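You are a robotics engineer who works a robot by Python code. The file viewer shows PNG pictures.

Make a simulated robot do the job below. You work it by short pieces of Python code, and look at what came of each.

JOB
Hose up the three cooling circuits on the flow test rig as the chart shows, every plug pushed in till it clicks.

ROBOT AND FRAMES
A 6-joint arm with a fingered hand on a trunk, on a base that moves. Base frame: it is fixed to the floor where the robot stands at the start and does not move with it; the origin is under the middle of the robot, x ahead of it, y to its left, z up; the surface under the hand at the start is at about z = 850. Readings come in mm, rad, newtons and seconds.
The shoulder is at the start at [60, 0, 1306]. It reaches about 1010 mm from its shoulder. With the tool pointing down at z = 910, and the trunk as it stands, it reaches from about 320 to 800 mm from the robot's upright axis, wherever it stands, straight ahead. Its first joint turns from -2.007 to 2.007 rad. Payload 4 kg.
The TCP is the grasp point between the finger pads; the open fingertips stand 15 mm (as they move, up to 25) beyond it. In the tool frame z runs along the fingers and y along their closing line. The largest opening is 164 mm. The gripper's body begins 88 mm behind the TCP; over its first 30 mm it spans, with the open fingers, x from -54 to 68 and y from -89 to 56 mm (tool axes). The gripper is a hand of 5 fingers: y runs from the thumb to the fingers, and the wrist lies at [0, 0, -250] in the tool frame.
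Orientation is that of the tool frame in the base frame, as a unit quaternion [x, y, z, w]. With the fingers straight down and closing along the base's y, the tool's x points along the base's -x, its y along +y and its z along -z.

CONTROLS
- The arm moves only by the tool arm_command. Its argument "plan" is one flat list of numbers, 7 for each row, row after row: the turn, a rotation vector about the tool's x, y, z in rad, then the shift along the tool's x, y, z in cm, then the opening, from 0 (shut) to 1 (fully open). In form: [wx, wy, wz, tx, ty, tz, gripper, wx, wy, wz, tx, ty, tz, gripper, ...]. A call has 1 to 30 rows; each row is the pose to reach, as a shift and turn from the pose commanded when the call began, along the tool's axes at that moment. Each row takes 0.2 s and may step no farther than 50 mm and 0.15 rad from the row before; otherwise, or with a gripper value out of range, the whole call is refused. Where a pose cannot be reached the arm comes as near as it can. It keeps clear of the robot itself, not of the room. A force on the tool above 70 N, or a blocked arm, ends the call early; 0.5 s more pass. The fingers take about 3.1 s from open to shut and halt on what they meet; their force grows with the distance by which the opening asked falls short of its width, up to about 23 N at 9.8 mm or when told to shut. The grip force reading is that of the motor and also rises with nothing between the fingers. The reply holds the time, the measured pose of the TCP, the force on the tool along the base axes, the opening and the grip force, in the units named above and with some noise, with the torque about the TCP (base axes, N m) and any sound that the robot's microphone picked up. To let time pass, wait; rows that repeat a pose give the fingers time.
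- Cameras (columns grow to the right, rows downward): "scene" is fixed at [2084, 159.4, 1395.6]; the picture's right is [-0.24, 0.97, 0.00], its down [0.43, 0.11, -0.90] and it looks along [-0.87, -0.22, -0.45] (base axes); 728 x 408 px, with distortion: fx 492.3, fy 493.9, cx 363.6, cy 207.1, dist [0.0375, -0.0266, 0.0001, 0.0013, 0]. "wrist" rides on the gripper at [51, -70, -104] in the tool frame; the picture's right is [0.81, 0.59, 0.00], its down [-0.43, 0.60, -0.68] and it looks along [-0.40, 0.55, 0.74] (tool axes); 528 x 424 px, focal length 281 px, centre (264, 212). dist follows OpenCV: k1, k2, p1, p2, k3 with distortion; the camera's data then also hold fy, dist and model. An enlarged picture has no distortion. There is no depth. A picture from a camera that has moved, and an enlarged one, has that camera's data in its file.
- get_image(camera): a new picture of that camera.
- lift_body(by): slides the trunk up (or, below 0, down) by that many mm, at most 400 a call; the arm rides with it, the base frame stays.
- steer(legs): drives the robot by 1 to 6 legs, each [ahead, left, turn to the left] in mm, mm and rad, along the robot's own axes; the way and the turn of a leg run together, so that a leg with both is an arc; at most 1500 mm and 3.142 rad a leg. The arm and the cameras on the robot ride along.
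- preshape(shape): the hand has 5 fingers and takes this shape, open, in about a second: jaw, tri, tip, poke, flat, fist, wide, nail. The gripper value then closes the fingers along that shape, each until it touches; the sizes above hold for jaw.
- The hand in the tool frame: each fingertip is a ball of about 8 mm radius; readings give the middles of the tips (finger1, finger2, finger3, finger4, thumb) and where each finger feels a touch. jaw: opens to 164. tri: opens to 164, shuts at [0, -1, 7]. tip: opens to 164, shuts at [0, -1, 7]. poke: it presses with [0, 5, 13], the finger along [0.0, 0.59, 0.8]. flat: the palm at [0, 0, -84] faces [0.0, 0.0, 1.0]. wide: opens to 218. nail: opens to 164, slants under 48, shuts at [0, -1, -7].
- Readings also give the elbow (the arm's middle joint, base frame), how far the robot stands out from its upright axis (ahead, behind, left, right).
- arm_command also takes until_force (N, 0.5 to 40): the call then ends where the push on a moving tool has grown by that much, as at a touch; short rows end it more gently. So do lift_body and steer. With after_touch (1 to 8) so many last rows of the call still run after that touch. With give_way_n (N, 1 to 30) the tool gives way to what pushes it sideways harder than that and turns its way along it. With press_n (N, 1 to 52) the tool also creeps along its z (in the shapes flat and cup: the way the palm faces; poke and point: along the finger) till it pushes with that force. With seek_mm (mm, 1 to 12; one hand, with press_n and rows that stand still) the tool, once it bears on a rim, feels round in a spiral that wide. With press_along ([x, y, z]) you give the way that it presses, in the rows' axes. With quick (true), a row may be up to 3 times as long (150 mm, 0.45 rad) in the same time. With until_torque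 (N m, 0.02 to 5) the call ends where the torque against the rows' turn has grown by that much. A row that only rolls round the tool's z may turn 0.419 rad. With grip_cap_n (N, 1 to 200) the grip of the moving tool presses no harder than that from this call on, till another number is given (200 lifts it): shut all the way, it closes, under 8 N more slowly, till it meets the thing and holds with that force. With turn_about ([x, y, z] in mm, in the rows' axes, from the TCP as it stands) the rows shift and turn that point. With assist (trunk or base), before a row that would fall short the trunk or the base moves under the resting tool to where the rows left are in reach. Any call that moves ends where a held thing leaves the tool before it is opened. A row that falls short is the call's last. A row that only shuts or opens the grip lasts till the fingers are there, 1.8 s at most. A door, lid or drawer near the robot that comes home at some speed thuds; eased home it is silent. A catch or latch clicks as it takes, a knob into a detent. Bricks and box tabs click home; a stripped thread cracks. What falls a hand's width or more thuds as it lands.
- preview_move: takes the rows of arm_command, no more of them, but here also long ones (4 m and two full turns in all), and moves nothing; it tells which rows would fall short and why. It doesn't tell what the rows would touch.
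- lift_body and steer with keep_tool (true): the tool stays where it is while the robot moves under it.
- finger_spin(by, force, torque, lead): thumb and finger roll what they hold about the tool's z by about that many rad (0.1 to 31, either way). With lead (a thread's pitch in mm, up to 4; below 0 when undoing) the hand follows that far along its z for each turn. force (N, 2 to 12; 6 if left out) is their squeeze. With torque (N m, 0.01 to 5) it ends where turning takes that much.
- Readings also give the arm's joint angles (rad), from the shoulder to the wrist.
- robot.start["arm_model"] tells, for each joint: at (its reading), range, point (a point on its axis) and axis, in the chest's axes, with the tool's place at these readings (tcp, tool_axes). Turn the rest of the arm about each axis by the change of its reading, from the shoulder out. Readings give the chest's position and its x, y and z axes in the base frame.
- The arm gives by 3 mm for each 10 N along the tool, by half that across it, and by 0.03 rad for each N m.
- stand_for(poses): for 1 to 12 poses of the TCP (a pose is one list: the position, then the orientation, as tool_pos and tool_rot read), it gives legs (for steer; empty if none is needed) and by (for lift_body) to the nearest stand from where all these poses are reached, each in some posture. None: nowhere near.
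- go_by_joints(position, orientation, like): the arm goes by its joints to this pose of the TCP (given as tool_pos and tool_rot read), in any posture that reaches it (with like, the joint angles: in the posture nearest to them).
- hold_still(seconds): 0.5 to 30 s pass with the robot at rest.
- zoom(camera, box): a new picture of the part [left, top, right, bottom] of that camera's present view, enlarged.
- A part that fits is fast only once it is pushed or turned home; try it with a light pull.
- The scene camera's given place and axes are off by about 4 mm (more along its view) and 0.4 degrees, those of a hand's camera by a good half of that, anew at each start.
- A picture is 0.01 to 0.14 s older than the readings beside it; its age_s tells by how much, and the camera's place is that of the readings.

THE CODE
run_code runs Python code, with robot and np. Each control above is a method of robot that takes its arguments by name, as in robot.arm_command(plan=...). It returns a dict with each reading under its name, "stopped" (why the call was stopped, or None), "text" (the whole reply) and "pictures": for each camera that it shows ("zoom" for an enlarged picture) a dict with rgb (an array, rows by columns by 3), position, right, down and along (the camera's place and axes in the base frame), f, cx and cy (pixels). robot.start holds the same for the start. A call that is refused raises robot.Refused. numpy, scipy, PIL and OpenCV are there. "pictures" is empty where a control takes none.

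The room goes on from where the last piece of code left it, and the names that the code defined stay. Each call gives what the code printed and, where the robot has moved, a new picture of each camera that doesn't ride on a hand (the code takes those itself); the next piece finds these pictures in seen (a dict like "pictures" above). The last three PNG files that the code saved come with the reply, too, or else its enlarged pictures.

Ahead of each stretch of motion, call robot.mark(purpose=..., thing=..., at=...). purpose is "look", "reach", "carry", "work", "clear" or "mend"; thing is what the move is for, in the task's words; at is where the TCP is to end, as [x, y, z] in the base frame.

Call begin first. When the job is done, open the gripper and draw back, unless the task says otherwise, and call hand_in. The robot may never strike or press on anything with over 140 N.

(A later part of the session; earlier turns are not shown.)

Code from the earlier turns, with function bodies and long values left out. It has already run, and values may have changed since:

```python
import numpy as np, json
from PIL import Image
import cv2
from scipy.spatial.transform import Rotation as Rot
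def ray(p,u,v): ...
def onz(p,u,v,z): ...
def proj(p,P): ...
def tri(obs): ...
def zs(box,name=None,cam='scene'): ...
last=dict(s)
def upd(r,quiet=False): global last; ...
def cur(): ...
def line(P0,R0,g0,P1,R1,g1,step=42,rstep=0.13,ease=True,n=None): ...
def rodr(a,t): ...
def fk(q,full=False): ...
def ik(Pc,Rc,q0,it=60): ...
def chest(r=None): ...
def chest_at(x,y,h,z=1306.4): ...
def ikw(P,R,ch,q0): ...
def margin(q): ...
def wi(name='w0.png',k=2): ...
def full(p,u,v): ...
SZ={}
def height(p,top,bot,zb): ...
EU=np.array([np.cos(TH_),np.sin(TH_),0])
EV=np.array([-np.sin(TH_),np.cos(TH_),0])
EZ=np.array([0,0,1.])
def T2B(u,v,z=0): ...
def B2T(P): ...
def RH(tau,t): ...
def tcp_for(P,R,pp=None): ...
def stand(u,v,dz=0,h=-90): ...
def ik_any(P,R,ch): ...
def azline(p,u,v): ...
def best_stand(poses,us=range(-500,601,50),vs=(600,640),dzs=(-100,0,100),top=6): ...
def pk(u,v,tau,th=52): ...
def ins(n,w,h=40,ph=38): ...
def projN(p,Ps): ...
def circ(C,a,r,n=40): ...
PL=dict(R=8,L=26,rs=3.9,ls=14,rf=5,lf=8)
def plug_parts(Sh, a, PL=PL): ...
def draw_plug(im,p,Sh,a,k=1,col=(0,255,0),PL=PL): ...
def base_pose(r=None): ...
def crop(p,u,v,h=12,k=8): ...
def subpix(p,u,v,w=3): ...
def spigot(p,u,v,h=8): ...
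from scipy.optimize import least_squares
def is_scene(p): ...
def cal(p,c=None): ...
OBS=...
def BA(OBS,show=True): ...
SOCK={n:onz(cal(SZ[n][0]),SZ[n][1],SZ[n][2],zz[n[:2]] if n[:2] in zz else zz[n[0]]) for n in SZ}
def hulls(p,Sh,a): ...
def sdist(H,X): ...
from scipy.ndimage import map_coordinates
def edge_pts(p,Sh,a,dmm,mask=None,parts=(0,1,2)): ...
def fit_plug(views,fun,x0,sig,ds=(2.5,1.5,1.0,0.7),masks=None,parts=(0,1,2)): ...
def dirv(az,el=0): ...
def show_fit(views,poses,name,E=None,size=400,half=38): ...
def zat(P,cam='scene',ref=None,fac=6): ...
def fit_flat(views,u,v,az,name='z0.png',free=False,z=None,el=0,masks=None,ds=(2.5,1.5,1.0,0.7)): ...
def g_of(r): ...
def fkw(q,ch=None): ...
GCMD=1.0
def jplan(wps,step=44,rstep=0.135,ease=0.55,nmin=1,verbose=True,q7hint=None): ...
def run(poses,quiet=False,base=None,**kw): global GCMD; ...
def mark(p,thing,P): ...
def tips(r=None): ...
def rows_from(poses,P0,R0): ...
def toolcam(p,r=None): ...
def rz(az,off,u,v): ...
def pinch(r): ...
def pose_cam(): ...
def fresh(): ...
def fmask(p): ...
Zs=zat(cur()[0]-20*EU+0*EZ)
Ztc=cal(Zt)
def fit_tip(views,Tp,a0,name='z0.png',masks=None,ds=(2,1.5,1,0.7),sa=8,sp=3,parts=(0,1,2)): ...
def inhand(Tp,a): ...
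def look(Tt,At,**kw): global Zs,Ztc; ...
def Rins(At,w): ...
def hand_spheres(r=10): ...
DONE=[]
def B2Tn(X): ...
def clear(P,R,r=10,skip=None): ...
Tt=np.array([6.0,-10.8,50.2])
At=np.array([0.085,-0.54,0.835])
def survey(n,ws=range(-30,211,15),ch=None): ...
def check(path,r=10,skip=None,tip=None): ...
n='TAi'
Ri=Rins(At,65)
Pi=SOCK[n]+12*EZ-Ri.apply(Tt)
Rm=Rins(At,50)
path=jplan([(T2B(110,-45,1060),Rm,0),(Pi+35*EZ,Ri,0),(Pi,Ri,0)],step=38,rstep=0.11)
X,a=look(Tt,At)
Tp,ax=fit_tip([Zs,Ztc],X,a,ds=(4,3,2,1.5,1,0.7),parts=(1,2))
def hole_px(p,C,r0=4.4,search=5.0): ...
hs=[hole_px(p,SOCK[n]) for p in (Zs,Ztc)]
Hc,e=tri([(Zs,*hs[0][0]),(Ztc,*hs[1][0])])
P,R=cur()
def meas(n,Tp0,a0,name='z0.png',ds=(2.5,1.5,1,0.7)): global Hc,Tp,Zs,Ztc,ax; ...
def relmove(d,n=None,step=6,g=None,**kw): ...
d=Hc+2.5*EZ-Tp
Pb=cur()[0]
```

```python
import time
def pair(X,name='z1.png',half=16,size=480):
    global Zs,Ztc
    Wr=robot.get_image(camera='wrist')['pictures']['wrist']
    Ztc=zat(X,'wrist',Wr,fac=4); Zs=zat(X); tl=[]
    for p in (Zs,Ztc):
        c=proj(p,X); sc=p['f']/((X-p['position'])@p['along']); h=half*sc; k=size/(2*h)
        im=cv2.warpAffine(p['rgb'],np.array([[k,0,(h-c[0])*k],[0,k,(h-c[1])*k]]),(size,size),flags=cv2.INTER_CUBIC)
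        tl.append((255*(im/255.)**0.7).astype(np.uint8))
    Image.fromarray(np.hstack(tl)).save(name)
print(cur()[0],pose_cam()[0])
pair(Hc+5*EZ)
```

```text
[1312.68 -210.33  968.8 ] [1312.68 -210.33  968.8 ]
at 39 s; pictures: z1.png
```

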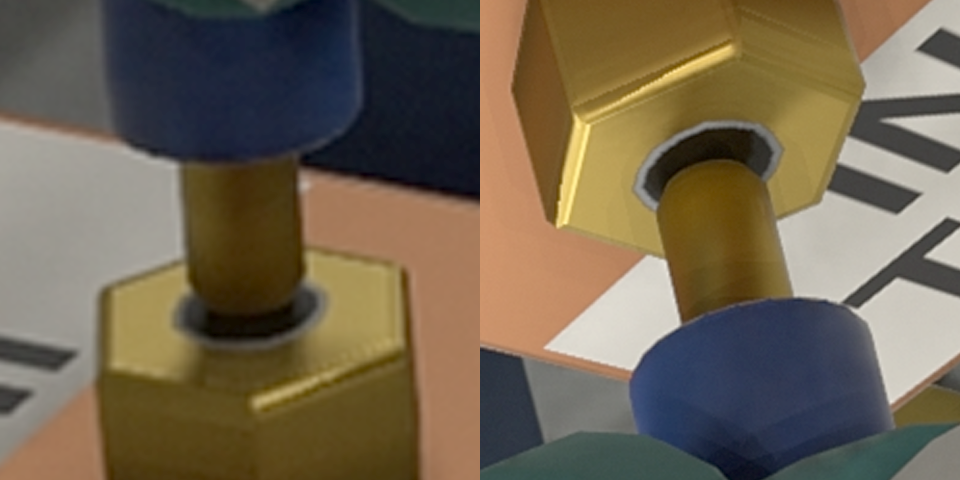

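```python
Pb=cur()[0]; mark('work','blue hose plug into TOP ARM IN',Pb-15*EZ)
r=relmove(-21*EZ,14,until_force=14); print(r['text']); print('moved',cur()[0]-Pb)
pair(Hc+5*EZ,half=25)
```

```text
t 41.9 stop stopped in row 13: the force on the tool changed by as much as was asked; the commanded pose now lies on the row's line, as far along as the tool got pos [1318.6, -210.1, 958.5] F [1.1, 0.2, 3.7] T [-0.03, 0.0, -0.03] w 0.1 gf 4.9 q [-0.74, 1.421, 0.0, 0.63, -0.682, 0.939, 1.363]
time: 41.9
tool_pos: [1318.6, -210.1, 958.5]
tool_rot: [0.939, -0.179, -0.098, 0.276]
force: [1.1, 0.2, 3.7]
torque: [-0.03, 0.0, -0.03]
width: 0.1
gripper_force: 4.9
shape: jaw
fingertips: [[9.2, -0.6, 7.1], [12.0, 12.4, 6.1], [-7.7, 10.3, 8.0], [-7.2, 1.5, 10.0], [-0.1, -6.7, 8.1]]
joint angles: [-0.74, 1.421, 0.0, 0.63, -0.682, 0.939, 1.363]
elbow: [1164.0, 219.2, 1320.7]
joints allow a turn about the tool's z of: [1.571, -4.363]
trunk travel left (down, up): [-834.0, 156.0]
robot x, y, heading: [970.8, 571.8, -1.7]
stands out: [767.0, 322.0, 555.0, 319.0]
chest position: [974.5, 566.9, 1305.3]
chest axes: [[-0.1244, -0.9922, -0.0014], [0.9922, -0.1244, -0.0026], [0.0024, -0.0018, 1.0]]
stopped in row 13: the force on the tool changed by as much as was asked; the commanded pose now lies on the row's line, as far along as the tool got
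moved [  5.92   0.23 -10.3 ]
at 42 s; pictures: scene, z1.png
```

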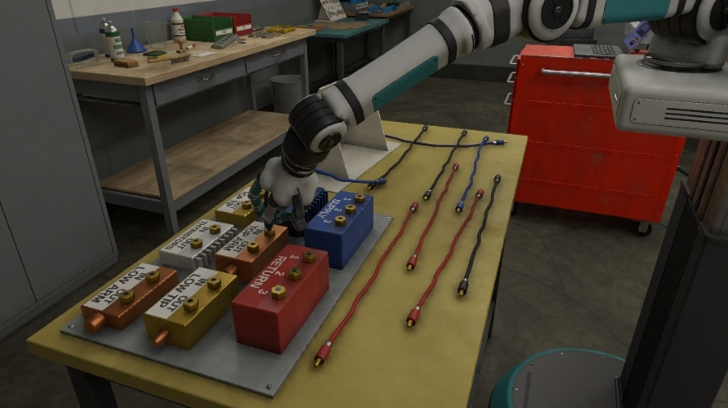

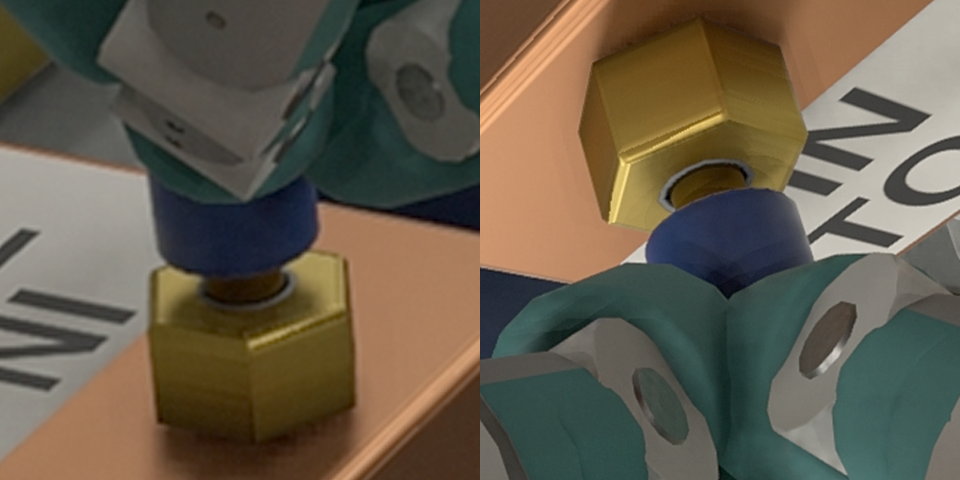

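```python
fresh(); print(cur()[0])
def fit_lean(n,Hc,depth0,name='z0.png'):
    views=[Zs,Ztc]; Lt=PL['L']+PL['ls']
    def fun(x,i):
        a=-EZ-np.radians(x[0])*EU-np.radians(x[1])*EV; a/=np.linalg.norm(a); return Hc+x[3]*EU+x[4]*EV-a*(Lt-x[2]),a
    x,e,E=fit_plug(views,fun,[0,0,depth0,0,0],np.array([6,6,2,0.3,0.3]),masks=[fmask(p) for p in views],ds=(2,1.5,1,0.7),parts=(1,))
    show_fit(views,[fun(x,0)]*2,name,half=30); print('lean of top toward u,v (deg), depth',x,'res',round(e,2)); return x
xl=fit_lean(n,Hc,8.5)
```

```text
[1316.68 -209.51  958.53]
lean of top toward u,v (deg), depth [ 6.88  5.48  7.23  0.08 -0.36] res 0.21
at 42 s; pictures: z0.png
```

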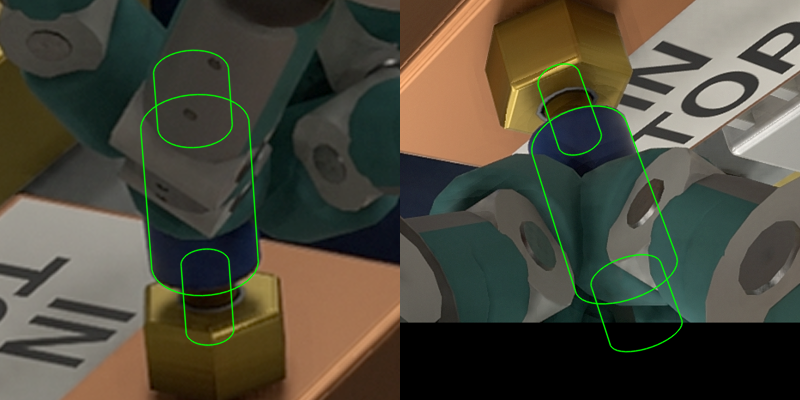

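```python
P0,R0=cur(); dl=-4.0*EU-1.8*EV
path=[(P0+dl*min(1,i/3)-EZ*max(0,1.5*(i-1)),R0,0) for i in range(1,13)]
r=run(path,until_force=28); print(r['text']); print('moved',cur()[0]-P0)
pair(Hc+5*EZ,half=25)
```

```text
t 44.4 stop None pos [1315.5, -209.9, 957.3] F [3.4, 4.7, 25.0] T [-0.38, 0.08, 0.04] w 0.1 gf 4.8 q [-0.737, 1.428, 0.0, 0.628, -0.688, 0.929, 1.37]
time: 44.4
tool_pos: [1315.5, -209.9, 957.3]
tool_rot: [0.938, -0.18, -0.095, 0.279]
force: [3.4, 4.7, 25.0]
torque: [-0.38, 0.08, 0.04]
width: 0.1
gripper_force: 4.8
shape: jaw
fingertips: [[9.2, -0.6, 7.1], [10.4, 13.5, 5.8], [-8.1, 11.1, 8.3], [-7.2, 1.6, 10.0], [-0.1, -6.7, 8.1]]
touch: [-, [10.6, 13.4, 15.3], [-5.8, 10.9, 14.9], -, -]
joint angles: [-0.737, 1.428, 0.0, 0.628, -0.688, 0.929, 1.37]
elbow: [1164.5, 217.8, 1319.5]
joints allow a turn about the tool's z of: [1.571, -4.363]
trunk travel left (down, up): [-834.0, 156.0]
robot x, y, heading: [970.7, 571.8, -1.7]
stands out: [768.0, 322.0, 552.0, 320.0]
chest position: [973.6, 570.5, 1306.6]
chest axes: [[-0.1245, -0.9922, 0.0007], [0.9922, -0.1245, -0.0018], [0.0019, 0.0005, 1.0]]
moved [-1.18 -0.39 -1.23]
at 44 s; pictures: scene, z1.png
```

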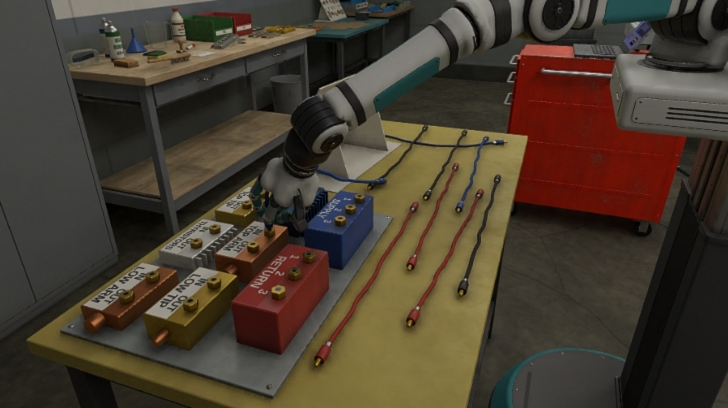

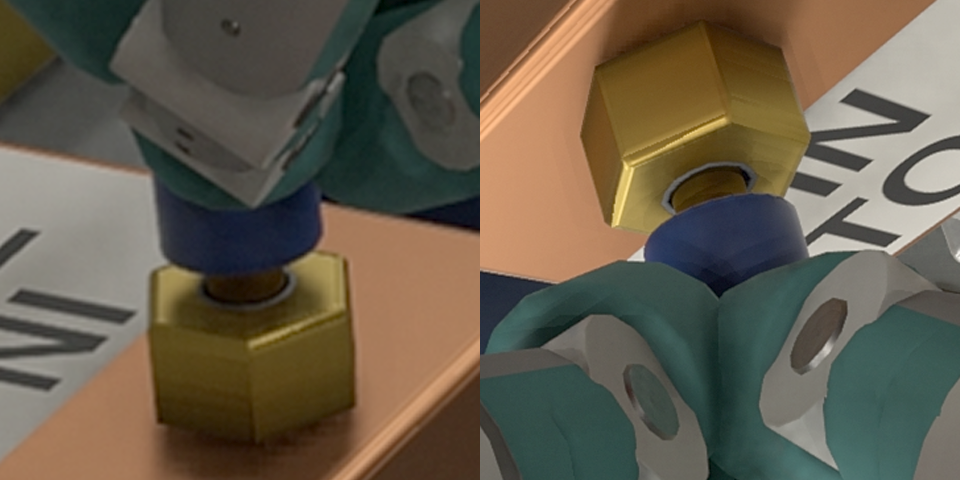

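```python
P0,R0=cur(); dl=-4.0*EU-1.5*EV
path=[(P0+dl*min(1,i/4)-EZ*max(0,1.4*(i-1)),R0,0) for i in range(1,7)]
r=run(path,until_force=15); print(r['text']); print('moved',cur()[0]-P0)
pair(Hc+5*EZ,half=25)
```

```text
t 45.8 stop None pos [1315.3, -210.4, 956.2] F [7.0, 7.7, 33.7] T [-0.52, 0.1, 0.08] w 0.1 gf 5.1 q [-0.735, 1.429, 0.0, 0.635, -0.7, 0.915, 1.381]
time: 45.8
tool_pos: [1315.3, -210.4, 956.2]
tool_rot: [0.937, -0.179, -0.092, 0.285]
force: [7.0, 7.7, 33.7]
torque: [-0.52, 0.1, 0.08]
width: 0.1
gripper_force: 5.1
shape: jaw
fingertips: [[9.2, -0.6, 7.1], [12.7, 14.2, 5.8], [-8.1, 11.1, 8.3], [-5.8, 1.6, 10.8], [-0.1, -6.7, 8.1]]
touch: [[8.9, 1.3, 11.7], [10.2, 13.0, 14.7], [-4.8, 12.4, 16.6], -, -]
joint angles: [-0.735, 1.429, 0.0, 0.635, -0.7, 0.915, 1.381]
elbow: [1164.5, 217.8, 1319.5]
joints allow a turn about the tool's z of: [1.571, -4.363]
trunk travel left (down, up): [-834.0, 156.0]
robot x, y, heading: [970.8, 571.8, -1.7]
stands out: [768.0, 322.0, 550.0, 320.0]
chest position: [974.3, 572.6, 1305.0]
chest axes: [[-0.1242, -0.9923, 0.0021], [0.9923, -0.1242, -0.0017], [0.0019, 0.0019, 1.0]]
moved [-0.2 -0.5 -1.1]
at 46 s; pictures: scene, z1.png
```

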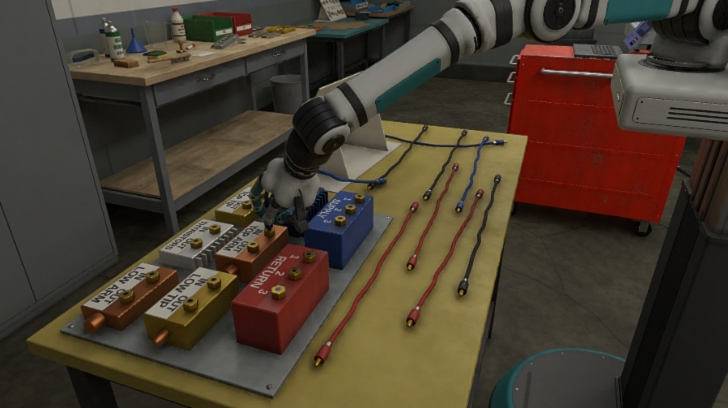

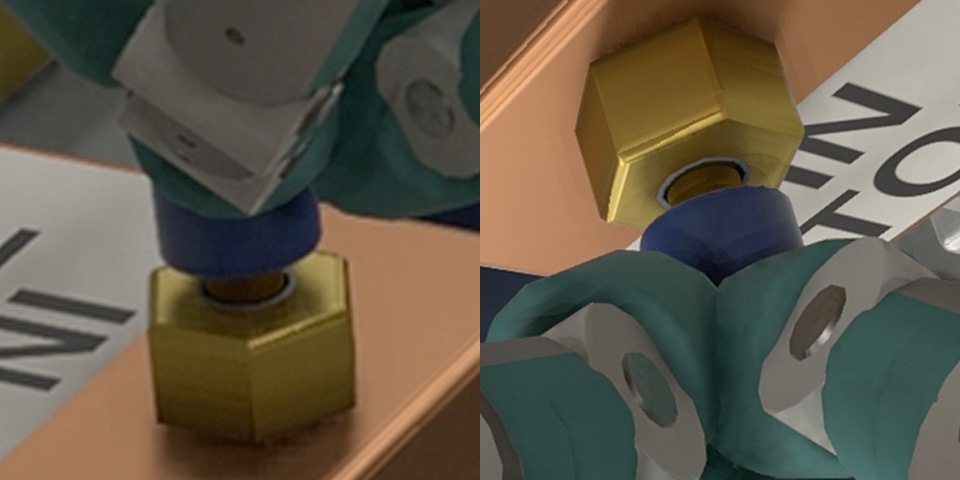

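```python
P0,R0=cur()
r=relmove(np.array([4.5,4.5,0]),3); print(r['text']); print('moved',cur()[0]-P0)
pair(Hc+5*EZ,half=25)
```

```text
t 46.8 stop None pos [1315.5, -208.8, 952.0] F [1.9, 2.2, 26.9] T [-0.5, 0.2, 0.0] w 0.1 gf 5.2 q [-0.742, 1.429, 0.0, 0.642, -0.707, 0.918, 1.395]
time: 46.8
tool_pos: [1315.5, -208.8, 952.0]
tool_rot: [0.937, -0.18, -0.095, 0.283]
force: [1.9, 2.2, 26.9]
torque: [-0.5, 0.2, 0.0]
width: 0.1
gripper_force: 5.2
shape: jaw
fingertips: [[9.2, 1.2, 6.4], [11.6, 16.1, 5.6], [-8.2, 11.7, 8.4], [-6.2, 3.4, 9.6], [0.5, -5.6, 8.0]]
touch: [-, [10.3, 15.1, 15.2], [-5.3, 14.1, 17.7], -, -]
joint angles: [-0.742, 1.429, 0.0, 0.642, -0.707, 0.918, 1.395]
elbow: [1170.0, 220.3, 1317.4]
joints allow a turn about the tool's z of: [1.571, -4.363]
trunk travel left (down, up): [-834.0, 156.0]
robot x, y, heading: [970.6, 571.7, -1.702]
stands out: [765.0, 322.0, 553.0, 320.0]
chest position: [972.7, 569.9, 1306.4]
chest axes: [[-0.1248, -0.9922, 0.0009], [0.9922, -0.1248, -0.0016], [0.0017, 0.0007, 1.0]]
heard: snap
moved [ 0.2  1.6 -4.2]
at 47 s; pictures: scene, z1.png
```

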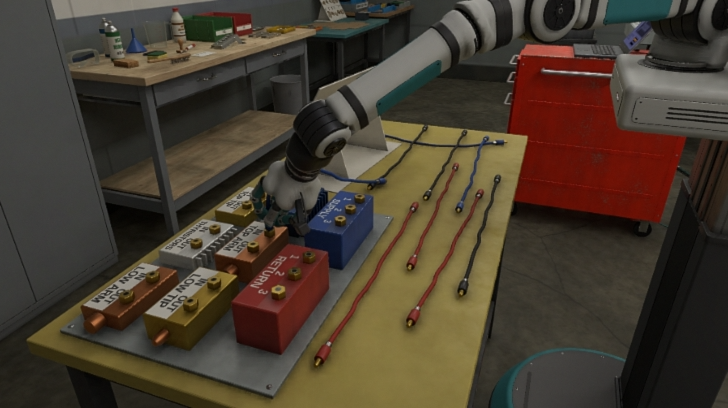

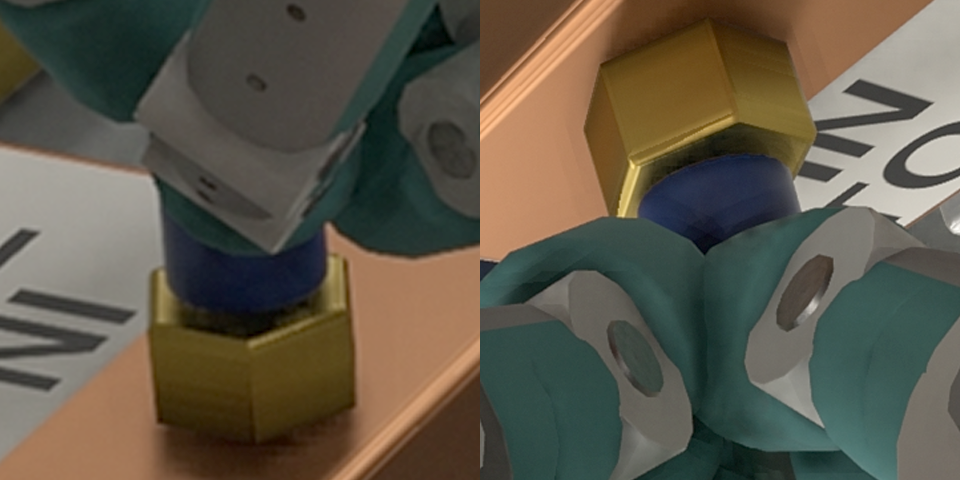

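```python
P0,R0=cur()
r=relmove(np.array([4.5,-0.5,23]),5); print(r['fingertips'],r.get('touch'),r.get('heard')); print('moved',cur()[0]-P0)
pair(Hc+5*EZ,half=25)
```

```text
t 48.2 stop None pos [1316.5, -207.3, 956.1] F [1.9, -0.4, -4.8] T [0.06, -0.07, 0.02] w 0.1 gf 5.1 q [-0.738, 1.412, 0.0, 0.644, -0.668, 0.941, 1.356]
[[8.7, 0.0, 7.2], [12.0, 13.1, 5.5], [-7.9, 10.1, 8.3], [-6.1, 2.4, 10.2], [-0.7, -6.6, 7.5]] None None
moved [1.  1.5 4.1]
at 48 s; pictures: scene, z1.png
```

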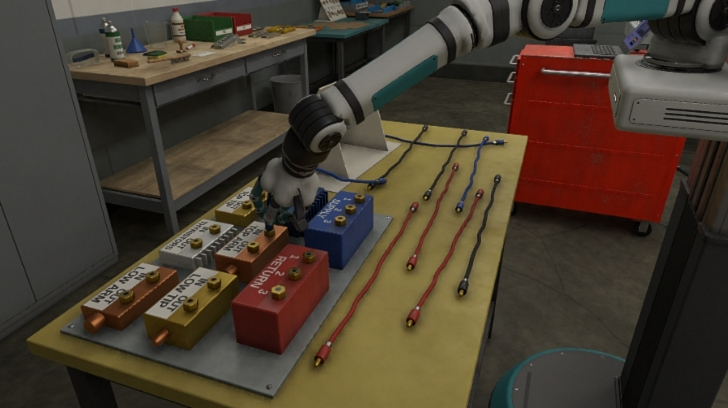

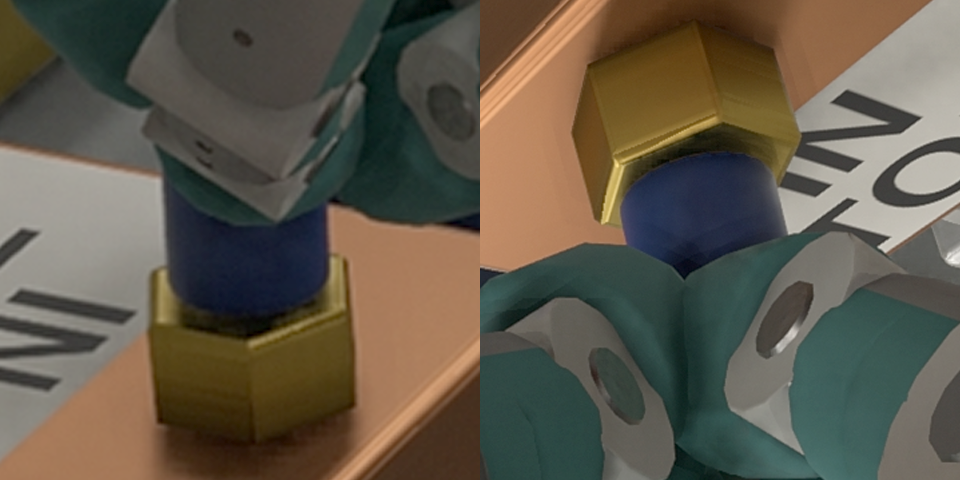

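```python
DONE.append('TAi')
def release_path(w,r=27,back=55,up=85):
    P0,R0=cur(); h=dirv(w)
    pre=[(P0-1.5*EZ,R0,g_of(r))]
    Pe=P0+h*back+EZ*up
    rest=[(P0+h*back*f+EZ*up*e,R0,g_of(r+(34-r)*e)) for f,e in [(0.1,0.08),(0.3,0.25),(0.58,0.52),(0.85,0.82),(1,1)]]
    return pre+rest
path=release_path(65); check(path,skip='TAi')
mark('clear','blue hose plug in TOP ARM IN',path[-1][0])
r=run(path); print(r['fingertips'],r.get('touch'))
Zo=zs([240,140,420,262],'z1.png'); Zs=zat(T2B(-230,20,860)); Image.fromarray(Zs['rgb']).save('z2.png')
```

```text
min clearance (12, 'S') at row 1 of 6
t 49.9 stop None pos [1341.8, -160.4, 1041.9] F [-0.6, -0.3, 1.3] T [-0.02, 0.01, -0.04] w 39.7 gf 0.1 q [-0.806, 1.141, 0.0, 0.941, -0.682, 0.958, 1.436]
[[24.9, -7.9, 6.0], [15.8, 22.4, 6.4], [-15.9, 20.4, 6.5], [-24.4, -8.3, 6.1], [-0.1, -28.3, 6.7]] None
at 50 s; pictures: scene, z1.png, z2.png
```

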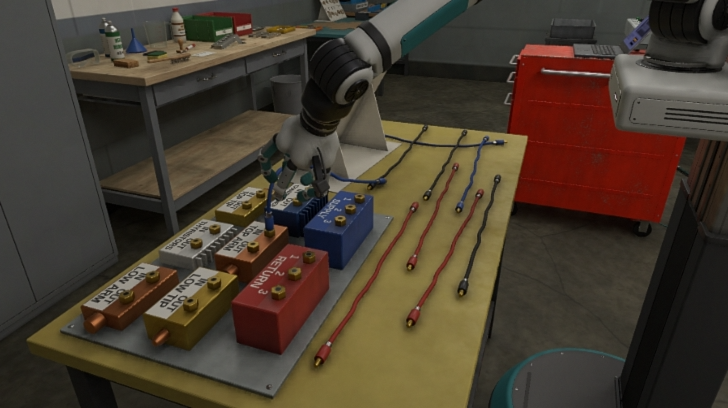

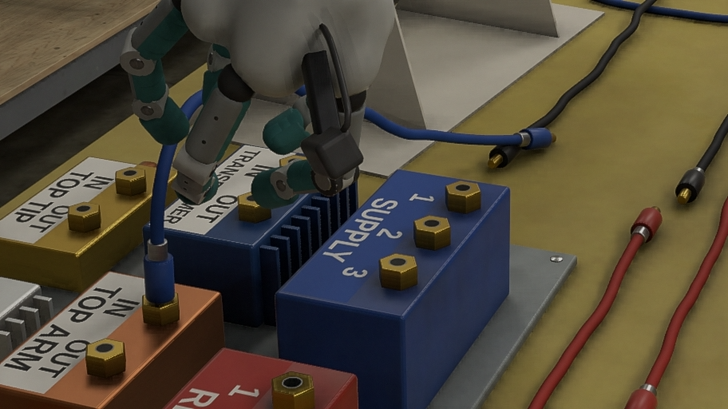

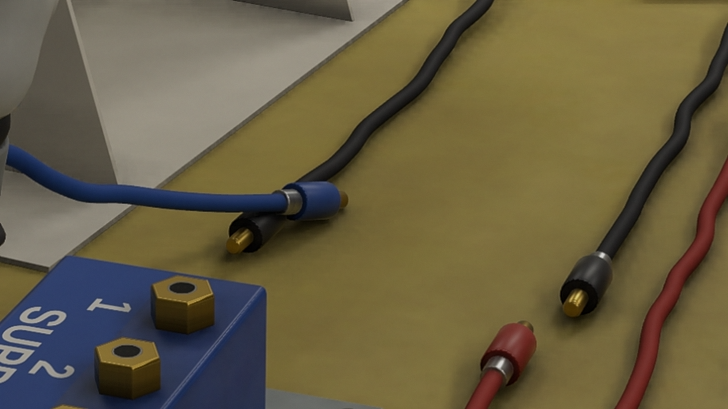

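```python
W5=cal(wi())
print(proj(W5,SOCK['TAi']+40*EZ)*2, proj(W5,T2B(-200,0,870))*2)
Zo=zs([240,140,361,208],'z1.png')
```

```text
[555.96 242.84] [105.23 412.31]
at 50 s; pictures: w0.png, z1.png
```

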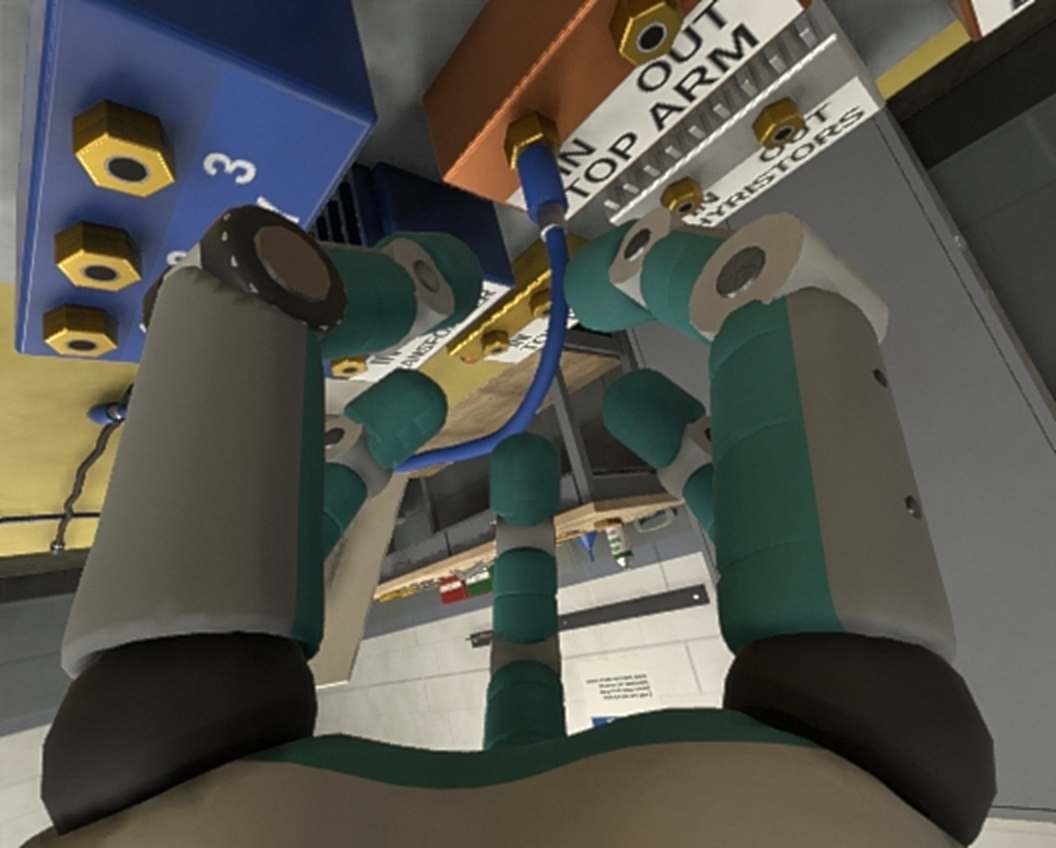

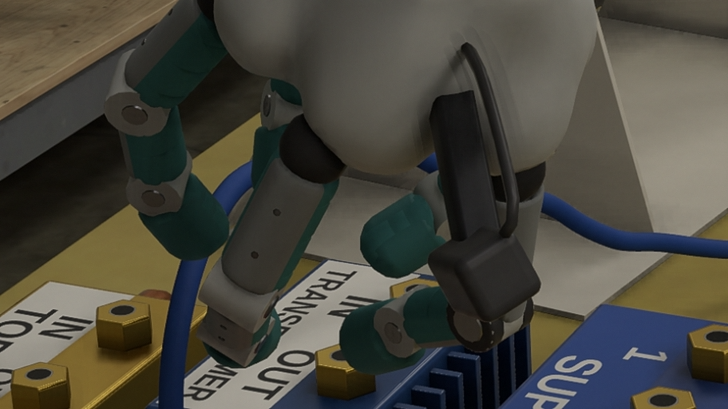

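```python
Zfree=Zs
Wraw=robot.get_image(camera='wrist')['pictures']['wrist']
for nm in ('S1','S2','S3','TAo','THi','THo'):
    c=proj(W5,SOCK[nm]); l=np.clip(c[0]-66,0,396); t=np.clip(c[1]-53,0,318); raw=zs([l,t,l+132,t+106],None,'wrist')
    h=hole_px(cal(raw),SOCK[nm]); print(nm,h,B2T(onz(cal(raw),*h[0],SOCK[nm][2]))-B2T(SOCK[nm]))
    if h[2]>0.2: OBS.setdefault(nm,[SZ[nm]]).append((raw,*h[0]))
CAL,XB=BA(OBS,show=False); print(np.degrees(CAL[:3]),CAL[3:6],np.degrees(CAL[6:9]),CAL[9:12]); print({k:B2T(XB[k]).round(1).tolist() for k in XB if k in SOCK or k in('b1a','k1a')})
Zw=zat(T2B(-200,0,870),'wrist',Wraw,fac=6); Image.fromarray(Zw['rgb']).save('z1.png')
Zs=zat(T2B(-200,0,870))
```

```text
S1 (array([163.55, 202.46]), np.float64(5.241068017857768), 0.3789066970348358) [3.33 1.76 0.  ]
S2 (array([200.7 , 198.28]), np.float64(5.290554131993567), 0.4067007303237915) [3.6  1.73 0.  ]
S3 (array([254.36, 190.65]), np.float64(5.3536195210605575), 0.44091832637786865) [4.03 1.8  0.  ]
TAo (array([282.79,  74.74]), np.float64(5.382314839352939), 0.42840278148651123) [4.   0.02 0.  ]
THi (array([274.78, 207.2 ]), np.float64(5.373569456890674), 0.3762006461620331) [ 2.82 -1.58  0.  ]
THo (array([277.64, 204.13]), np.float64(5.395863136143863), 0.44097310304641724) [ 3.37 -1.51  0.  ]
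[-0.43 -0.31 -0.3 ] [ 5.51  1.83 -0.48] [-0.17 -0.01  0.1 ] [ 0.3  -0.21 -2.3 ]
{'b1a': [-177.6, 49.5, 858.4], 'k1a': [-208.4, -7.7, 858.4], 'TTi': [13.7, -226.2, 898.1], 'TTo': [72.7, -227.3, 897.1], 'TRi': [12.9, -96.4, 927.7], 'TRo': [72.9, -96.7, 927.5], 'THi': [193.6, -227.7, 897.4], 'THo': [254.1, -227.8, 897.6], 'S3': [156.3, 38.8, 947.7], 'R1': [291.4, 37.6, 946.8], 'R2': [343.8, 37.5, 946.9], 'TAi': [193.1, -97.4, 917.1], 'S1': [53.3, 39.7, 948.9], 'S2': [105.4, 39.5, 948.8], 'TAo': [255.1, -96.6, 918.4]}
at 50 s; pictures: z1.png
```

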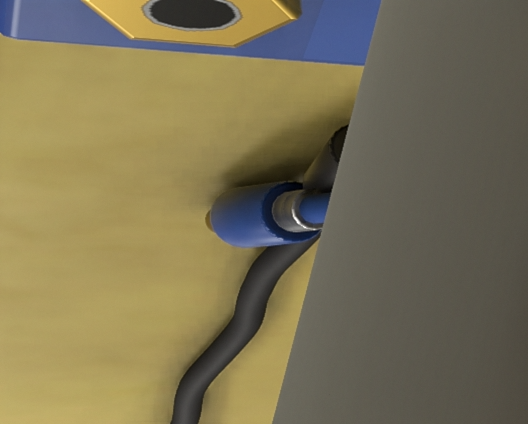

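```python
def update_sock():
    zz=dict(TT=897.5,TH=897.5,LA=897.5,TR=927.5,TA=917.5,LT=917.5,S=947.5,R=947.5)
    for k in SZ: SOCK[k]=onz(cal(SZ[k][0]),SZ[k][1],SZ[k][2],zz[k[:2]] if k[:2] in zz else zz[k[0]])
update_sock()
Zs=zat(T2B(-200,0,870)); Image.fromarray(Zs['rgb']).save('z2.png')
c=proj(Zs,tri([(Zfree,314,200),(Zw,252,214)])[0])
Xc,e=tri([(Zs,*c),(Zw,252,214)]); print(B2T(Xc),e)
Xf,e=tri([(Zfree,283,202),(Zw,305,210)]); print(B2T(Xf),e)
a0=(Xc-Xf)/np.linalg.norm(Xc-Xf); print(a0)
Tp,ax=fit_tip([Zs,Zw],Xc+a0*26,a0,ds=(3,2,1.5,1,0.7))
```

```text
[-218.35    0.38  863.24] [0.4540817237484519, 0.4540817237484435]
[-203.71   -9.28  867.88] [0.42274720417969947, 0.42274720417973743]
[-0.75  0.61 -0.26]
tip [-245.78    4.44  853.63] axis(uvz) [-0.91  0.29 -0.3 ] res 0.17 [88, 82] | tool: shoulder [-397.05  -25.18  236.7 ] axis [-0.93 -0.21  0.32] phi 33.3
at 50 s; pictures: z2.png, z0.png
```

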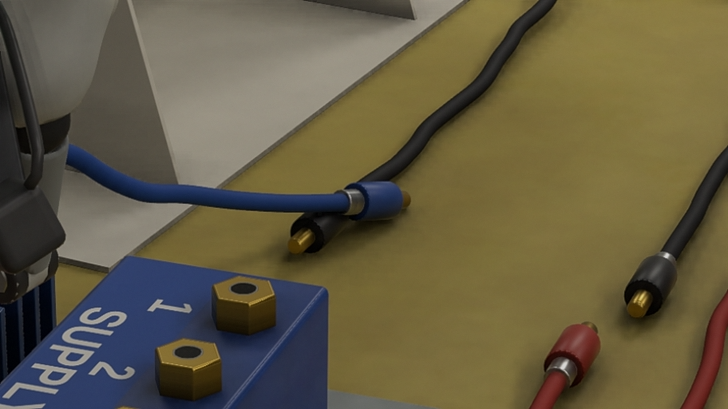

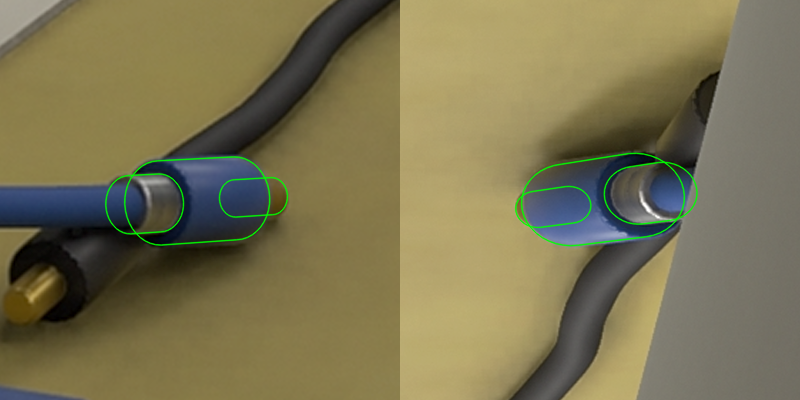

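```python
A1,e1=tri([(Zs,366,201),(Zw,288,209)]); A2,e2=tri([(Zs,351,203),(Zw,315,210)]); A3,e3=tri([(Zs,404,199),(Zw,218,218)])
print(B2T(A2),e2,B2T(A1),e1,B2T(A3),e3,np.linalg.norm(A3-A1))
def azel(a): return np.degrees(np.arctan2(a@EV,a@EU))%360,np.degrees(np.arcsin(a[2]/np.linalg.norm(a)))
print(azel(A3-A2))
a0=(A3-A2)/np.linalg.norm(A3-A2)
Tp,ax=fit_tip([Zs,Zw],A1+a0*39,a0,ds=(1.2,1,0.7)); print(azel(ax))
```

```text
[-229.99  -15.28  855.45] [0.6365189613049959, 0.6365189613050869] [-235.52   -9.97  853.96] [0.27404826288812, 0.274048262888114] [-245.4     4.79  853.09] [0.3123516983399124, 0.31235169833989457] 17.774489580241468
(np.float64(127.51194993433262), np.float64(-5.331245997738391))
tip [-227.41   22.46  864.24] axis(uvz) [-0.75  0.64 -0.17] res 0.18 [85, 65] | tool: shoulder [-387.37  -28.11  227.2 ] axis [-0.89 -0.46 -0.01] phi 90.9
(np.float64(139.28784218827903), np.float64(-9.510744176374226))
at 50 s; pictures: z0.png
```

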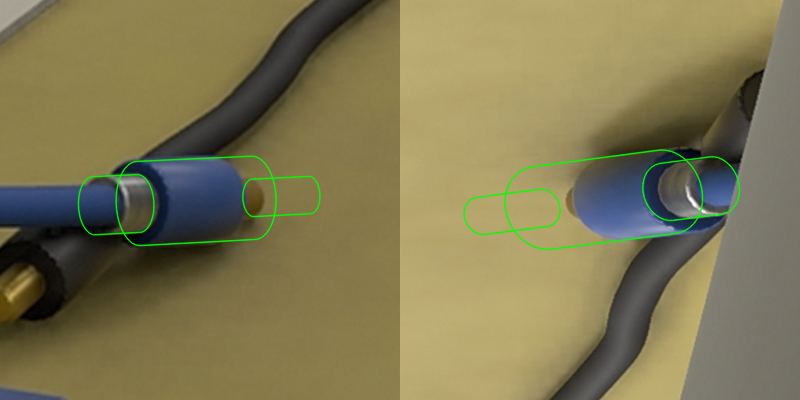

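```python
Sh=T2B(-210,-3,868); Rp=RH(167,28); Ph=tcp_for(Sh,Rp,np.array([0,12,85.]))
path=jplan([(T2B(40,40,1085),RH(115,-2),g_of(42)),(Ph+55*EZ+10*EU,Rp,g_of(48)),(Ph,Rp,g_of(48))])
check(path); print(np.array([B2T(P) for P,R,g in path])[::2])
mark('reach','blue hose, second plug',Ph)
r=run(path); fresh()
Wraw=wi(); Zh=zat(Sh,'wrist',Wraw,fac=3.5); Image.fromarray(Zh['rgb']).save('z1.png')
Zs=zat(Sh)
```

```text
rows 19 joint margins [1.16 1.03 0.94 2.22 0.27 1.6 ] q end [-0.27  1.13  0.    1.21 -0.49  1.09 -0.81]
min clearance (52, 'chart') at row 19 of 19
[[ 212.47  -23.84 1044.46]
 [ 177.18   12.11 1063.32]
 [ 127.58   45.05 1080.41]
 [  76.65   51.22 1085.08]
 [  30.77   36.14 1084.37]
 [ -15.72   21.13 1074.33]
 [ -65.52    8.31 1060.6 ]
 [-120.01   -3.43 1042.23]
 [-175.69   -9.48  992.05]
 [-181.44   -9.59  948.68]]
t 54.3 stop None pos [949.1, -102.6, 950.8] F [0.0, 1.0, -0.5] T [-0.01, 0.0, 0.02] w 79.8 gf 0.0 q [-0.272, 1.129, 0.0, 1.203, -0.494, 1.103, -0.803]
at 54 s; pictures: scene, w0.png, z1.png
```

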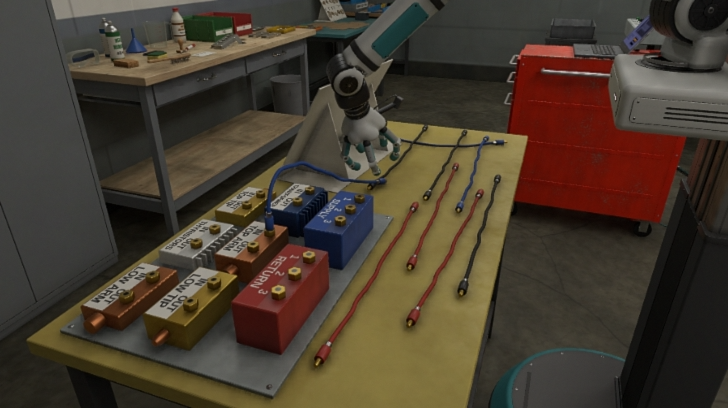

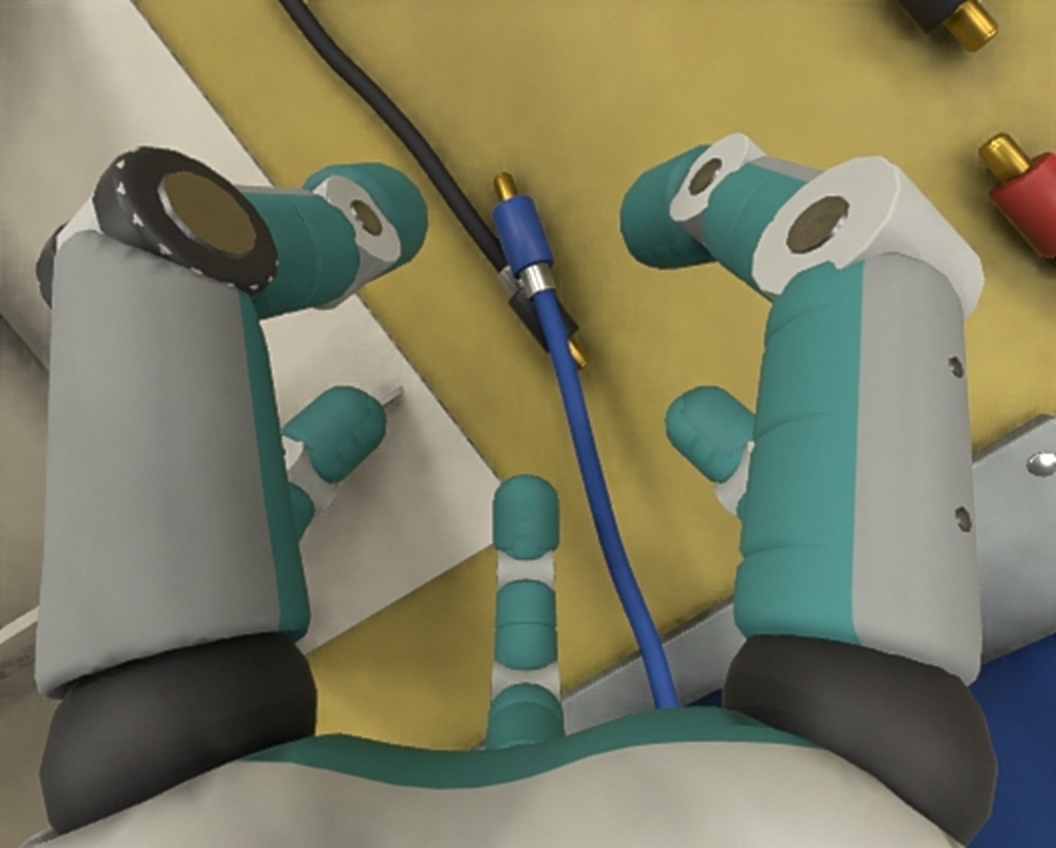

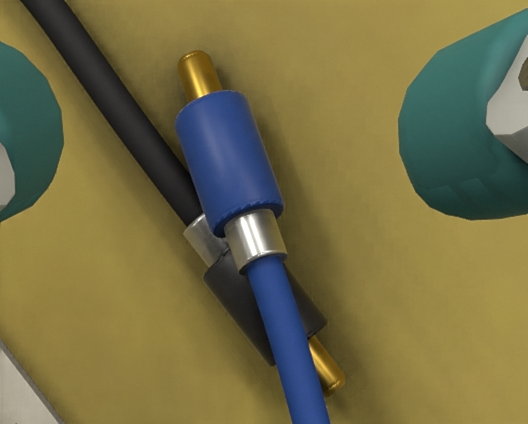

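```python
A1,e1=tri([(Zs,*proj(Zs,A1)),(Zh,248,213)]); A3,e3=tri([(Zs,*proj(Zs,A3)),(Zh,194,60)]); print(B2T(A1),e1,B2T(A3),e3,np.linalg.norm(A3-A1))
a0=(A3-A1)/np.linalg.norm(A3-A1)
Tp,ax=fit_tip([Zs,Zh],A3,a0,ds=(2,1.2,1,0.7)); print(azel(ax),'shoulder',B2T(Tp-39*ax))
print('black: shoulder',B2T(onz(Zh,230,257,858)),'front',B2T(onz(Zh,298,340,858)),'tip',B2T(onz(Zh,335,386,858)))
```

```text
[-213.27   -4.77  864.52] [1.9942087260750272, 1.9942087260750239] [-245.97    4.7   852.82] [0.08831888591765447, 0.08831888591757682] 36.002834035150414
tip [-246.69    4.46  852.96] axis(uvz) [-0.9   0.32 -0.3 ] res 0.2 [95, 150] | tool: shoulder [-4.51 11.75 89.59] axis [ 0.11 -0.69  0.72] phi 44.0
(np.float64(160.61251496034325), np.float64(-17.52702243415663)) shoulder [-211.61   -7.88  864.7 ]
black: shoulder [-210.19  -18.17  858.  ] front [-186.11  -19.86  858.  ] tip [-172.71  -20.92  858.  ]
at 54 s; pictures: z0.png
```

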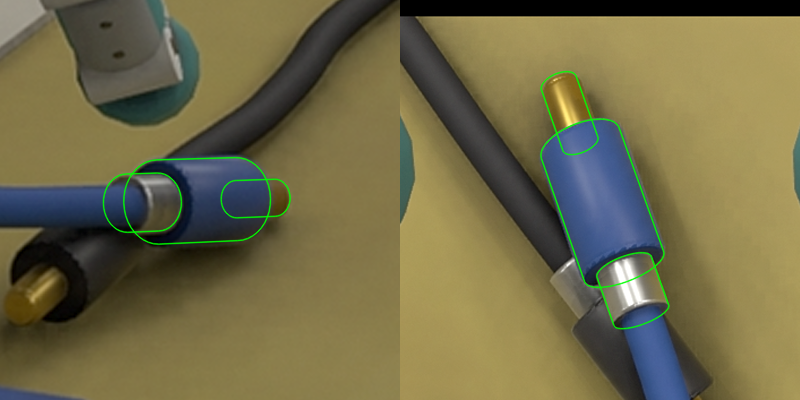

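```python
def Rpick(a,phi=47,roll=0):
    a=a/np.linalg.norm(a); n=-EZ-(-EZ@a)*a; n/=np.linalg.norm(n); n=Rot.from_rotvec(a*np.radians(roll)).apply(n)
    s_,c_=np.sin(np.radians(phi)),np.cos(np.radians(phi)); y=-s_*a+c_*n; z=c_*a+s_*n
    return Rot.from_matrix(np.c_[np.cross(y,z),y,z]),n
SHT=np.array([0,13,11.2])
Sh=Tp-39*ax; Rp,nn=Rpick(ax,46,22)
if nn@EV>0: Rp,nn=Rpick(ax,46,-22)
print('n',nn@EU,nn@EV,nn[2])
Pg=Sh-Rp.apply(SHT); Po=Pg-2.8*nn
print([B2T(Po+Rp.apply([sx*16,22.2,6.3])) for sx in (1,-1)],clear(Po,Rp,27))
path=jplan([(Po-28*nn-6*ax,Rp,g_of(31)),(Po,Rp,g_of(28.3))],step=22,rstep=0.1); 
mark('reach','blue hose, second plug',Po)
r=run(path); print(r['fingertips'],r.get('touch')); fresh(); print([B2T(t) for t in tips()[1:3]])
Zt=cal(zs([205,100,345,270],'z1.png','wrist')); Zs=zat(Sh); Image.fromarray(Zs['rgb']).save('z2.png')
Tp2,ax2=fit_tip([Zt],Tp,ax,ds=(2.5,1.5,1,0.7),sa=2,sp=2)
```

```text
n 0.13904052116719215 -0.4460552841110008 -0.884139365140027
[array([-195.96,    2.31,  861.95]), array([-209.21,  -24.48,  873.38])] (3, 'table')
rows 9 joint margins [1.68 1.39 1.07 2.02 0.32 2.22] q end [-0.26  1.16  0.    1.42 -0.84  0.8  -0.12]
t 57.3 stop None pos [915.7, -86.8, 879.6] F [-0.2, 1.3, 0.0] T [0.03, 0.03, -0.02] w 40.6 gf 0.0 q [-0.265, 1.152, 0.0, 1.422, -0.838, 0.792, -0.115]
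[[27.3, -8.0, 6.4], [17.4, 23.9, 7.5], [-17.6, 24.3, 6.9], [-27.3, -8.1, 6.5], [0.9, -29.2, 6.9]] None
[array([-194.79,    2.11,  858.53]), array([-208.79,  -27.31,  871.35])]
tip [-247.66   12.67  858.26] axis(uvz) [-0.88  0.24 -0.42] res 0.15 [112] | tool: shoulder [4.8  3.15 3.66] axis [-0.01 -0.62  0.78] phi 38.3
at 58 s; pictures: scene, z1.png, z2.png, z0.png
```

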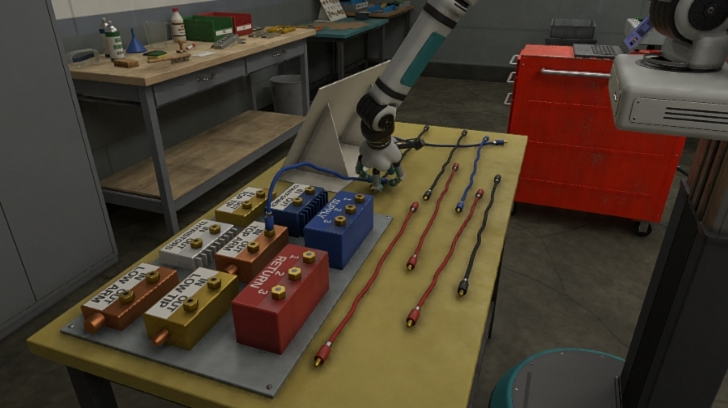

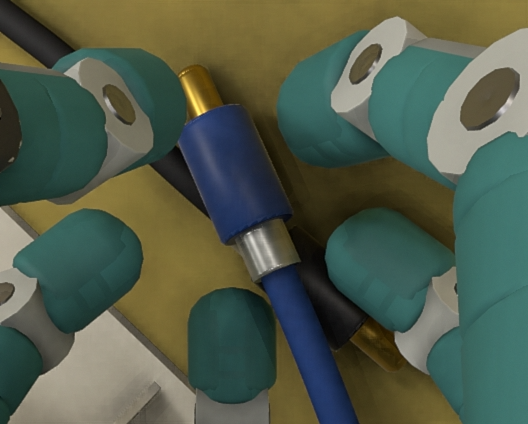

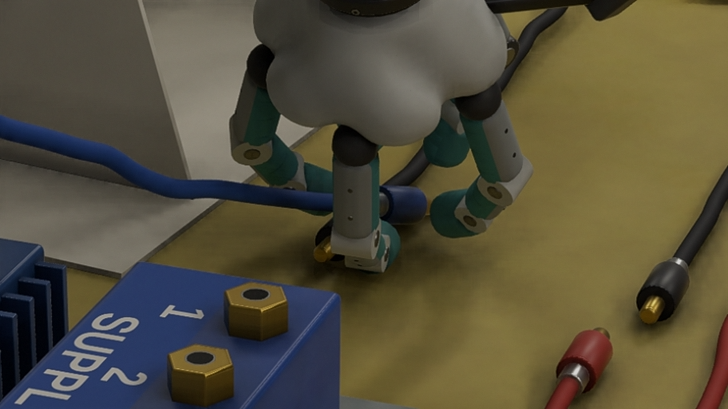

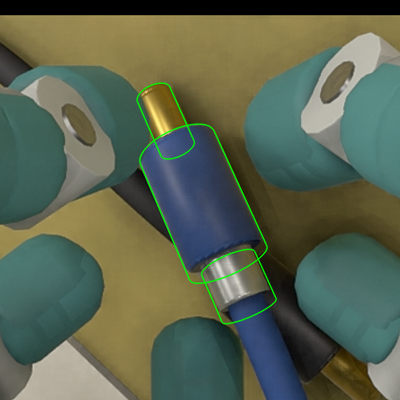

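```python
Tp2,ax2=fit_tip([Zs,Zt],Tp+3*EV,ax,ds=(3,2,1.5,1,0.7),sa=5,sp=3); print(azel(ax2),'shoulder',B2T(Tp2-39*ax2))
print('black front',B2T(onz(Zt,352,326,858)),'tip',B2T(onz(Zt,388,362,858)),B2T(onz(Zs,322,253,858)), 'hose',B2T(onz(Zt,185,190,855)))
```

```text
tip [-250.66    8.49  850.91] axis(uvz) [-0.87  0.3  -0.38] res 0.17 [54, 109] | tool: shoulder [ 1.39  7.62 13.16] axis [ 0.02 -0.66  0.75] phi 41.3
(np.float64(161.29047544941264), np.float64(-22.52985967553851)) shoulder [-216.54   -3.06  865.85]
black front [-187.87  -16.01  858.  ] tip [-176.39  -17.98  858.  ] [-172.45  -14.5   858.  ] hose [-239.65  -17.12  855.  ]
at 58 s; pictures: z0.png
```

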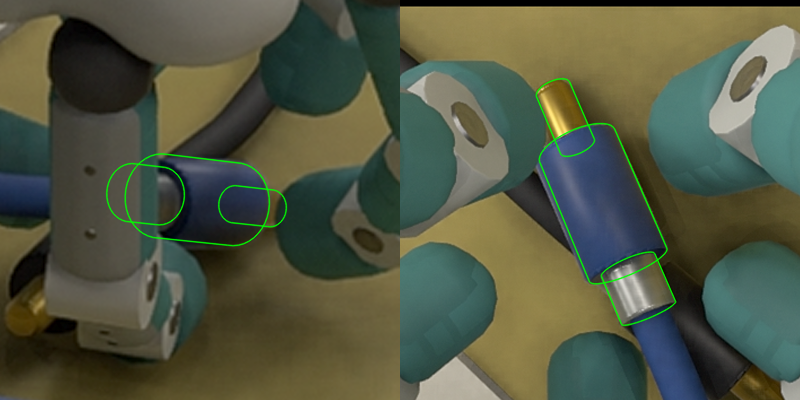

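```python
P0,R0=cur(); d=-3.2*nn+2*ax2
path=[(P0+d*0.5,R0,0.215),(P0+d,R0,0.18),(P0+d,R0,0.14),(P0+d,R0,0.0),(P0+d,R0,0.0)]
r=run(path); print(r['fingertips'],r.get('touch'))
P0,R0=cur(); mark('carry','blue hose, second plug',P0+35*EZ)
r=run([(P0+h*EZ+0.4*h*EU+0.3*h*EV,R0,0) for h in (4,14,28,35)]); print(r['fingertips'],r.get('touch'))
X,a=look(Tt,At)
Tp,ax=fit_tip([Zs,Ztc],X,a,ds=(4,3,2,1.5,1,0.7),parts=(1,2))
```

```text
t 60.2 stop None pos [911.3, -86.6, 882.8] F [-0.1, 0.1, 1.6] T [0.02, 0.01, -0.05] w 0.1 gf 4.2 q [-0.26, 1.143, 0.0, 1.433, -0.841, 0.789, -0.115]
[[8.9, -2.1, 11.1], [9.7, 8.5, 12.8], [-7.9, 8.6, 12.0], [-9.3, -0.8, 11.3], [0.1, -6.0, 10.0]] None
t 61.6 stop None pos [928.0, -76.5, 918.6] F [0.4, -0.6, -0.1] T [0.0, 0.02, 0.03] w 0.1 gf 11.8 q [-0.29, 1.044, 0.0, 1.518, -0.819, 0.808, -0.115]
[[8.3, -1.5, 11.0], [8.2, 8.3, 12.3], [-6.6, 6.9, 11.8], [-7.8, -0.8, 11.2], [0.1, -6.0, 10.0]] None
tip [-231.35   24.85  883.53] axis(uvz) [-0.66  0.66 -0.37] res 0.27 [57, 35] | tool: shoulder [-5.76 13.97 20.8 ] axis [ 0.41 -0.7   0.59] phi 49.7
at 62 s; pictures: scene, z1.png, z0.png
```

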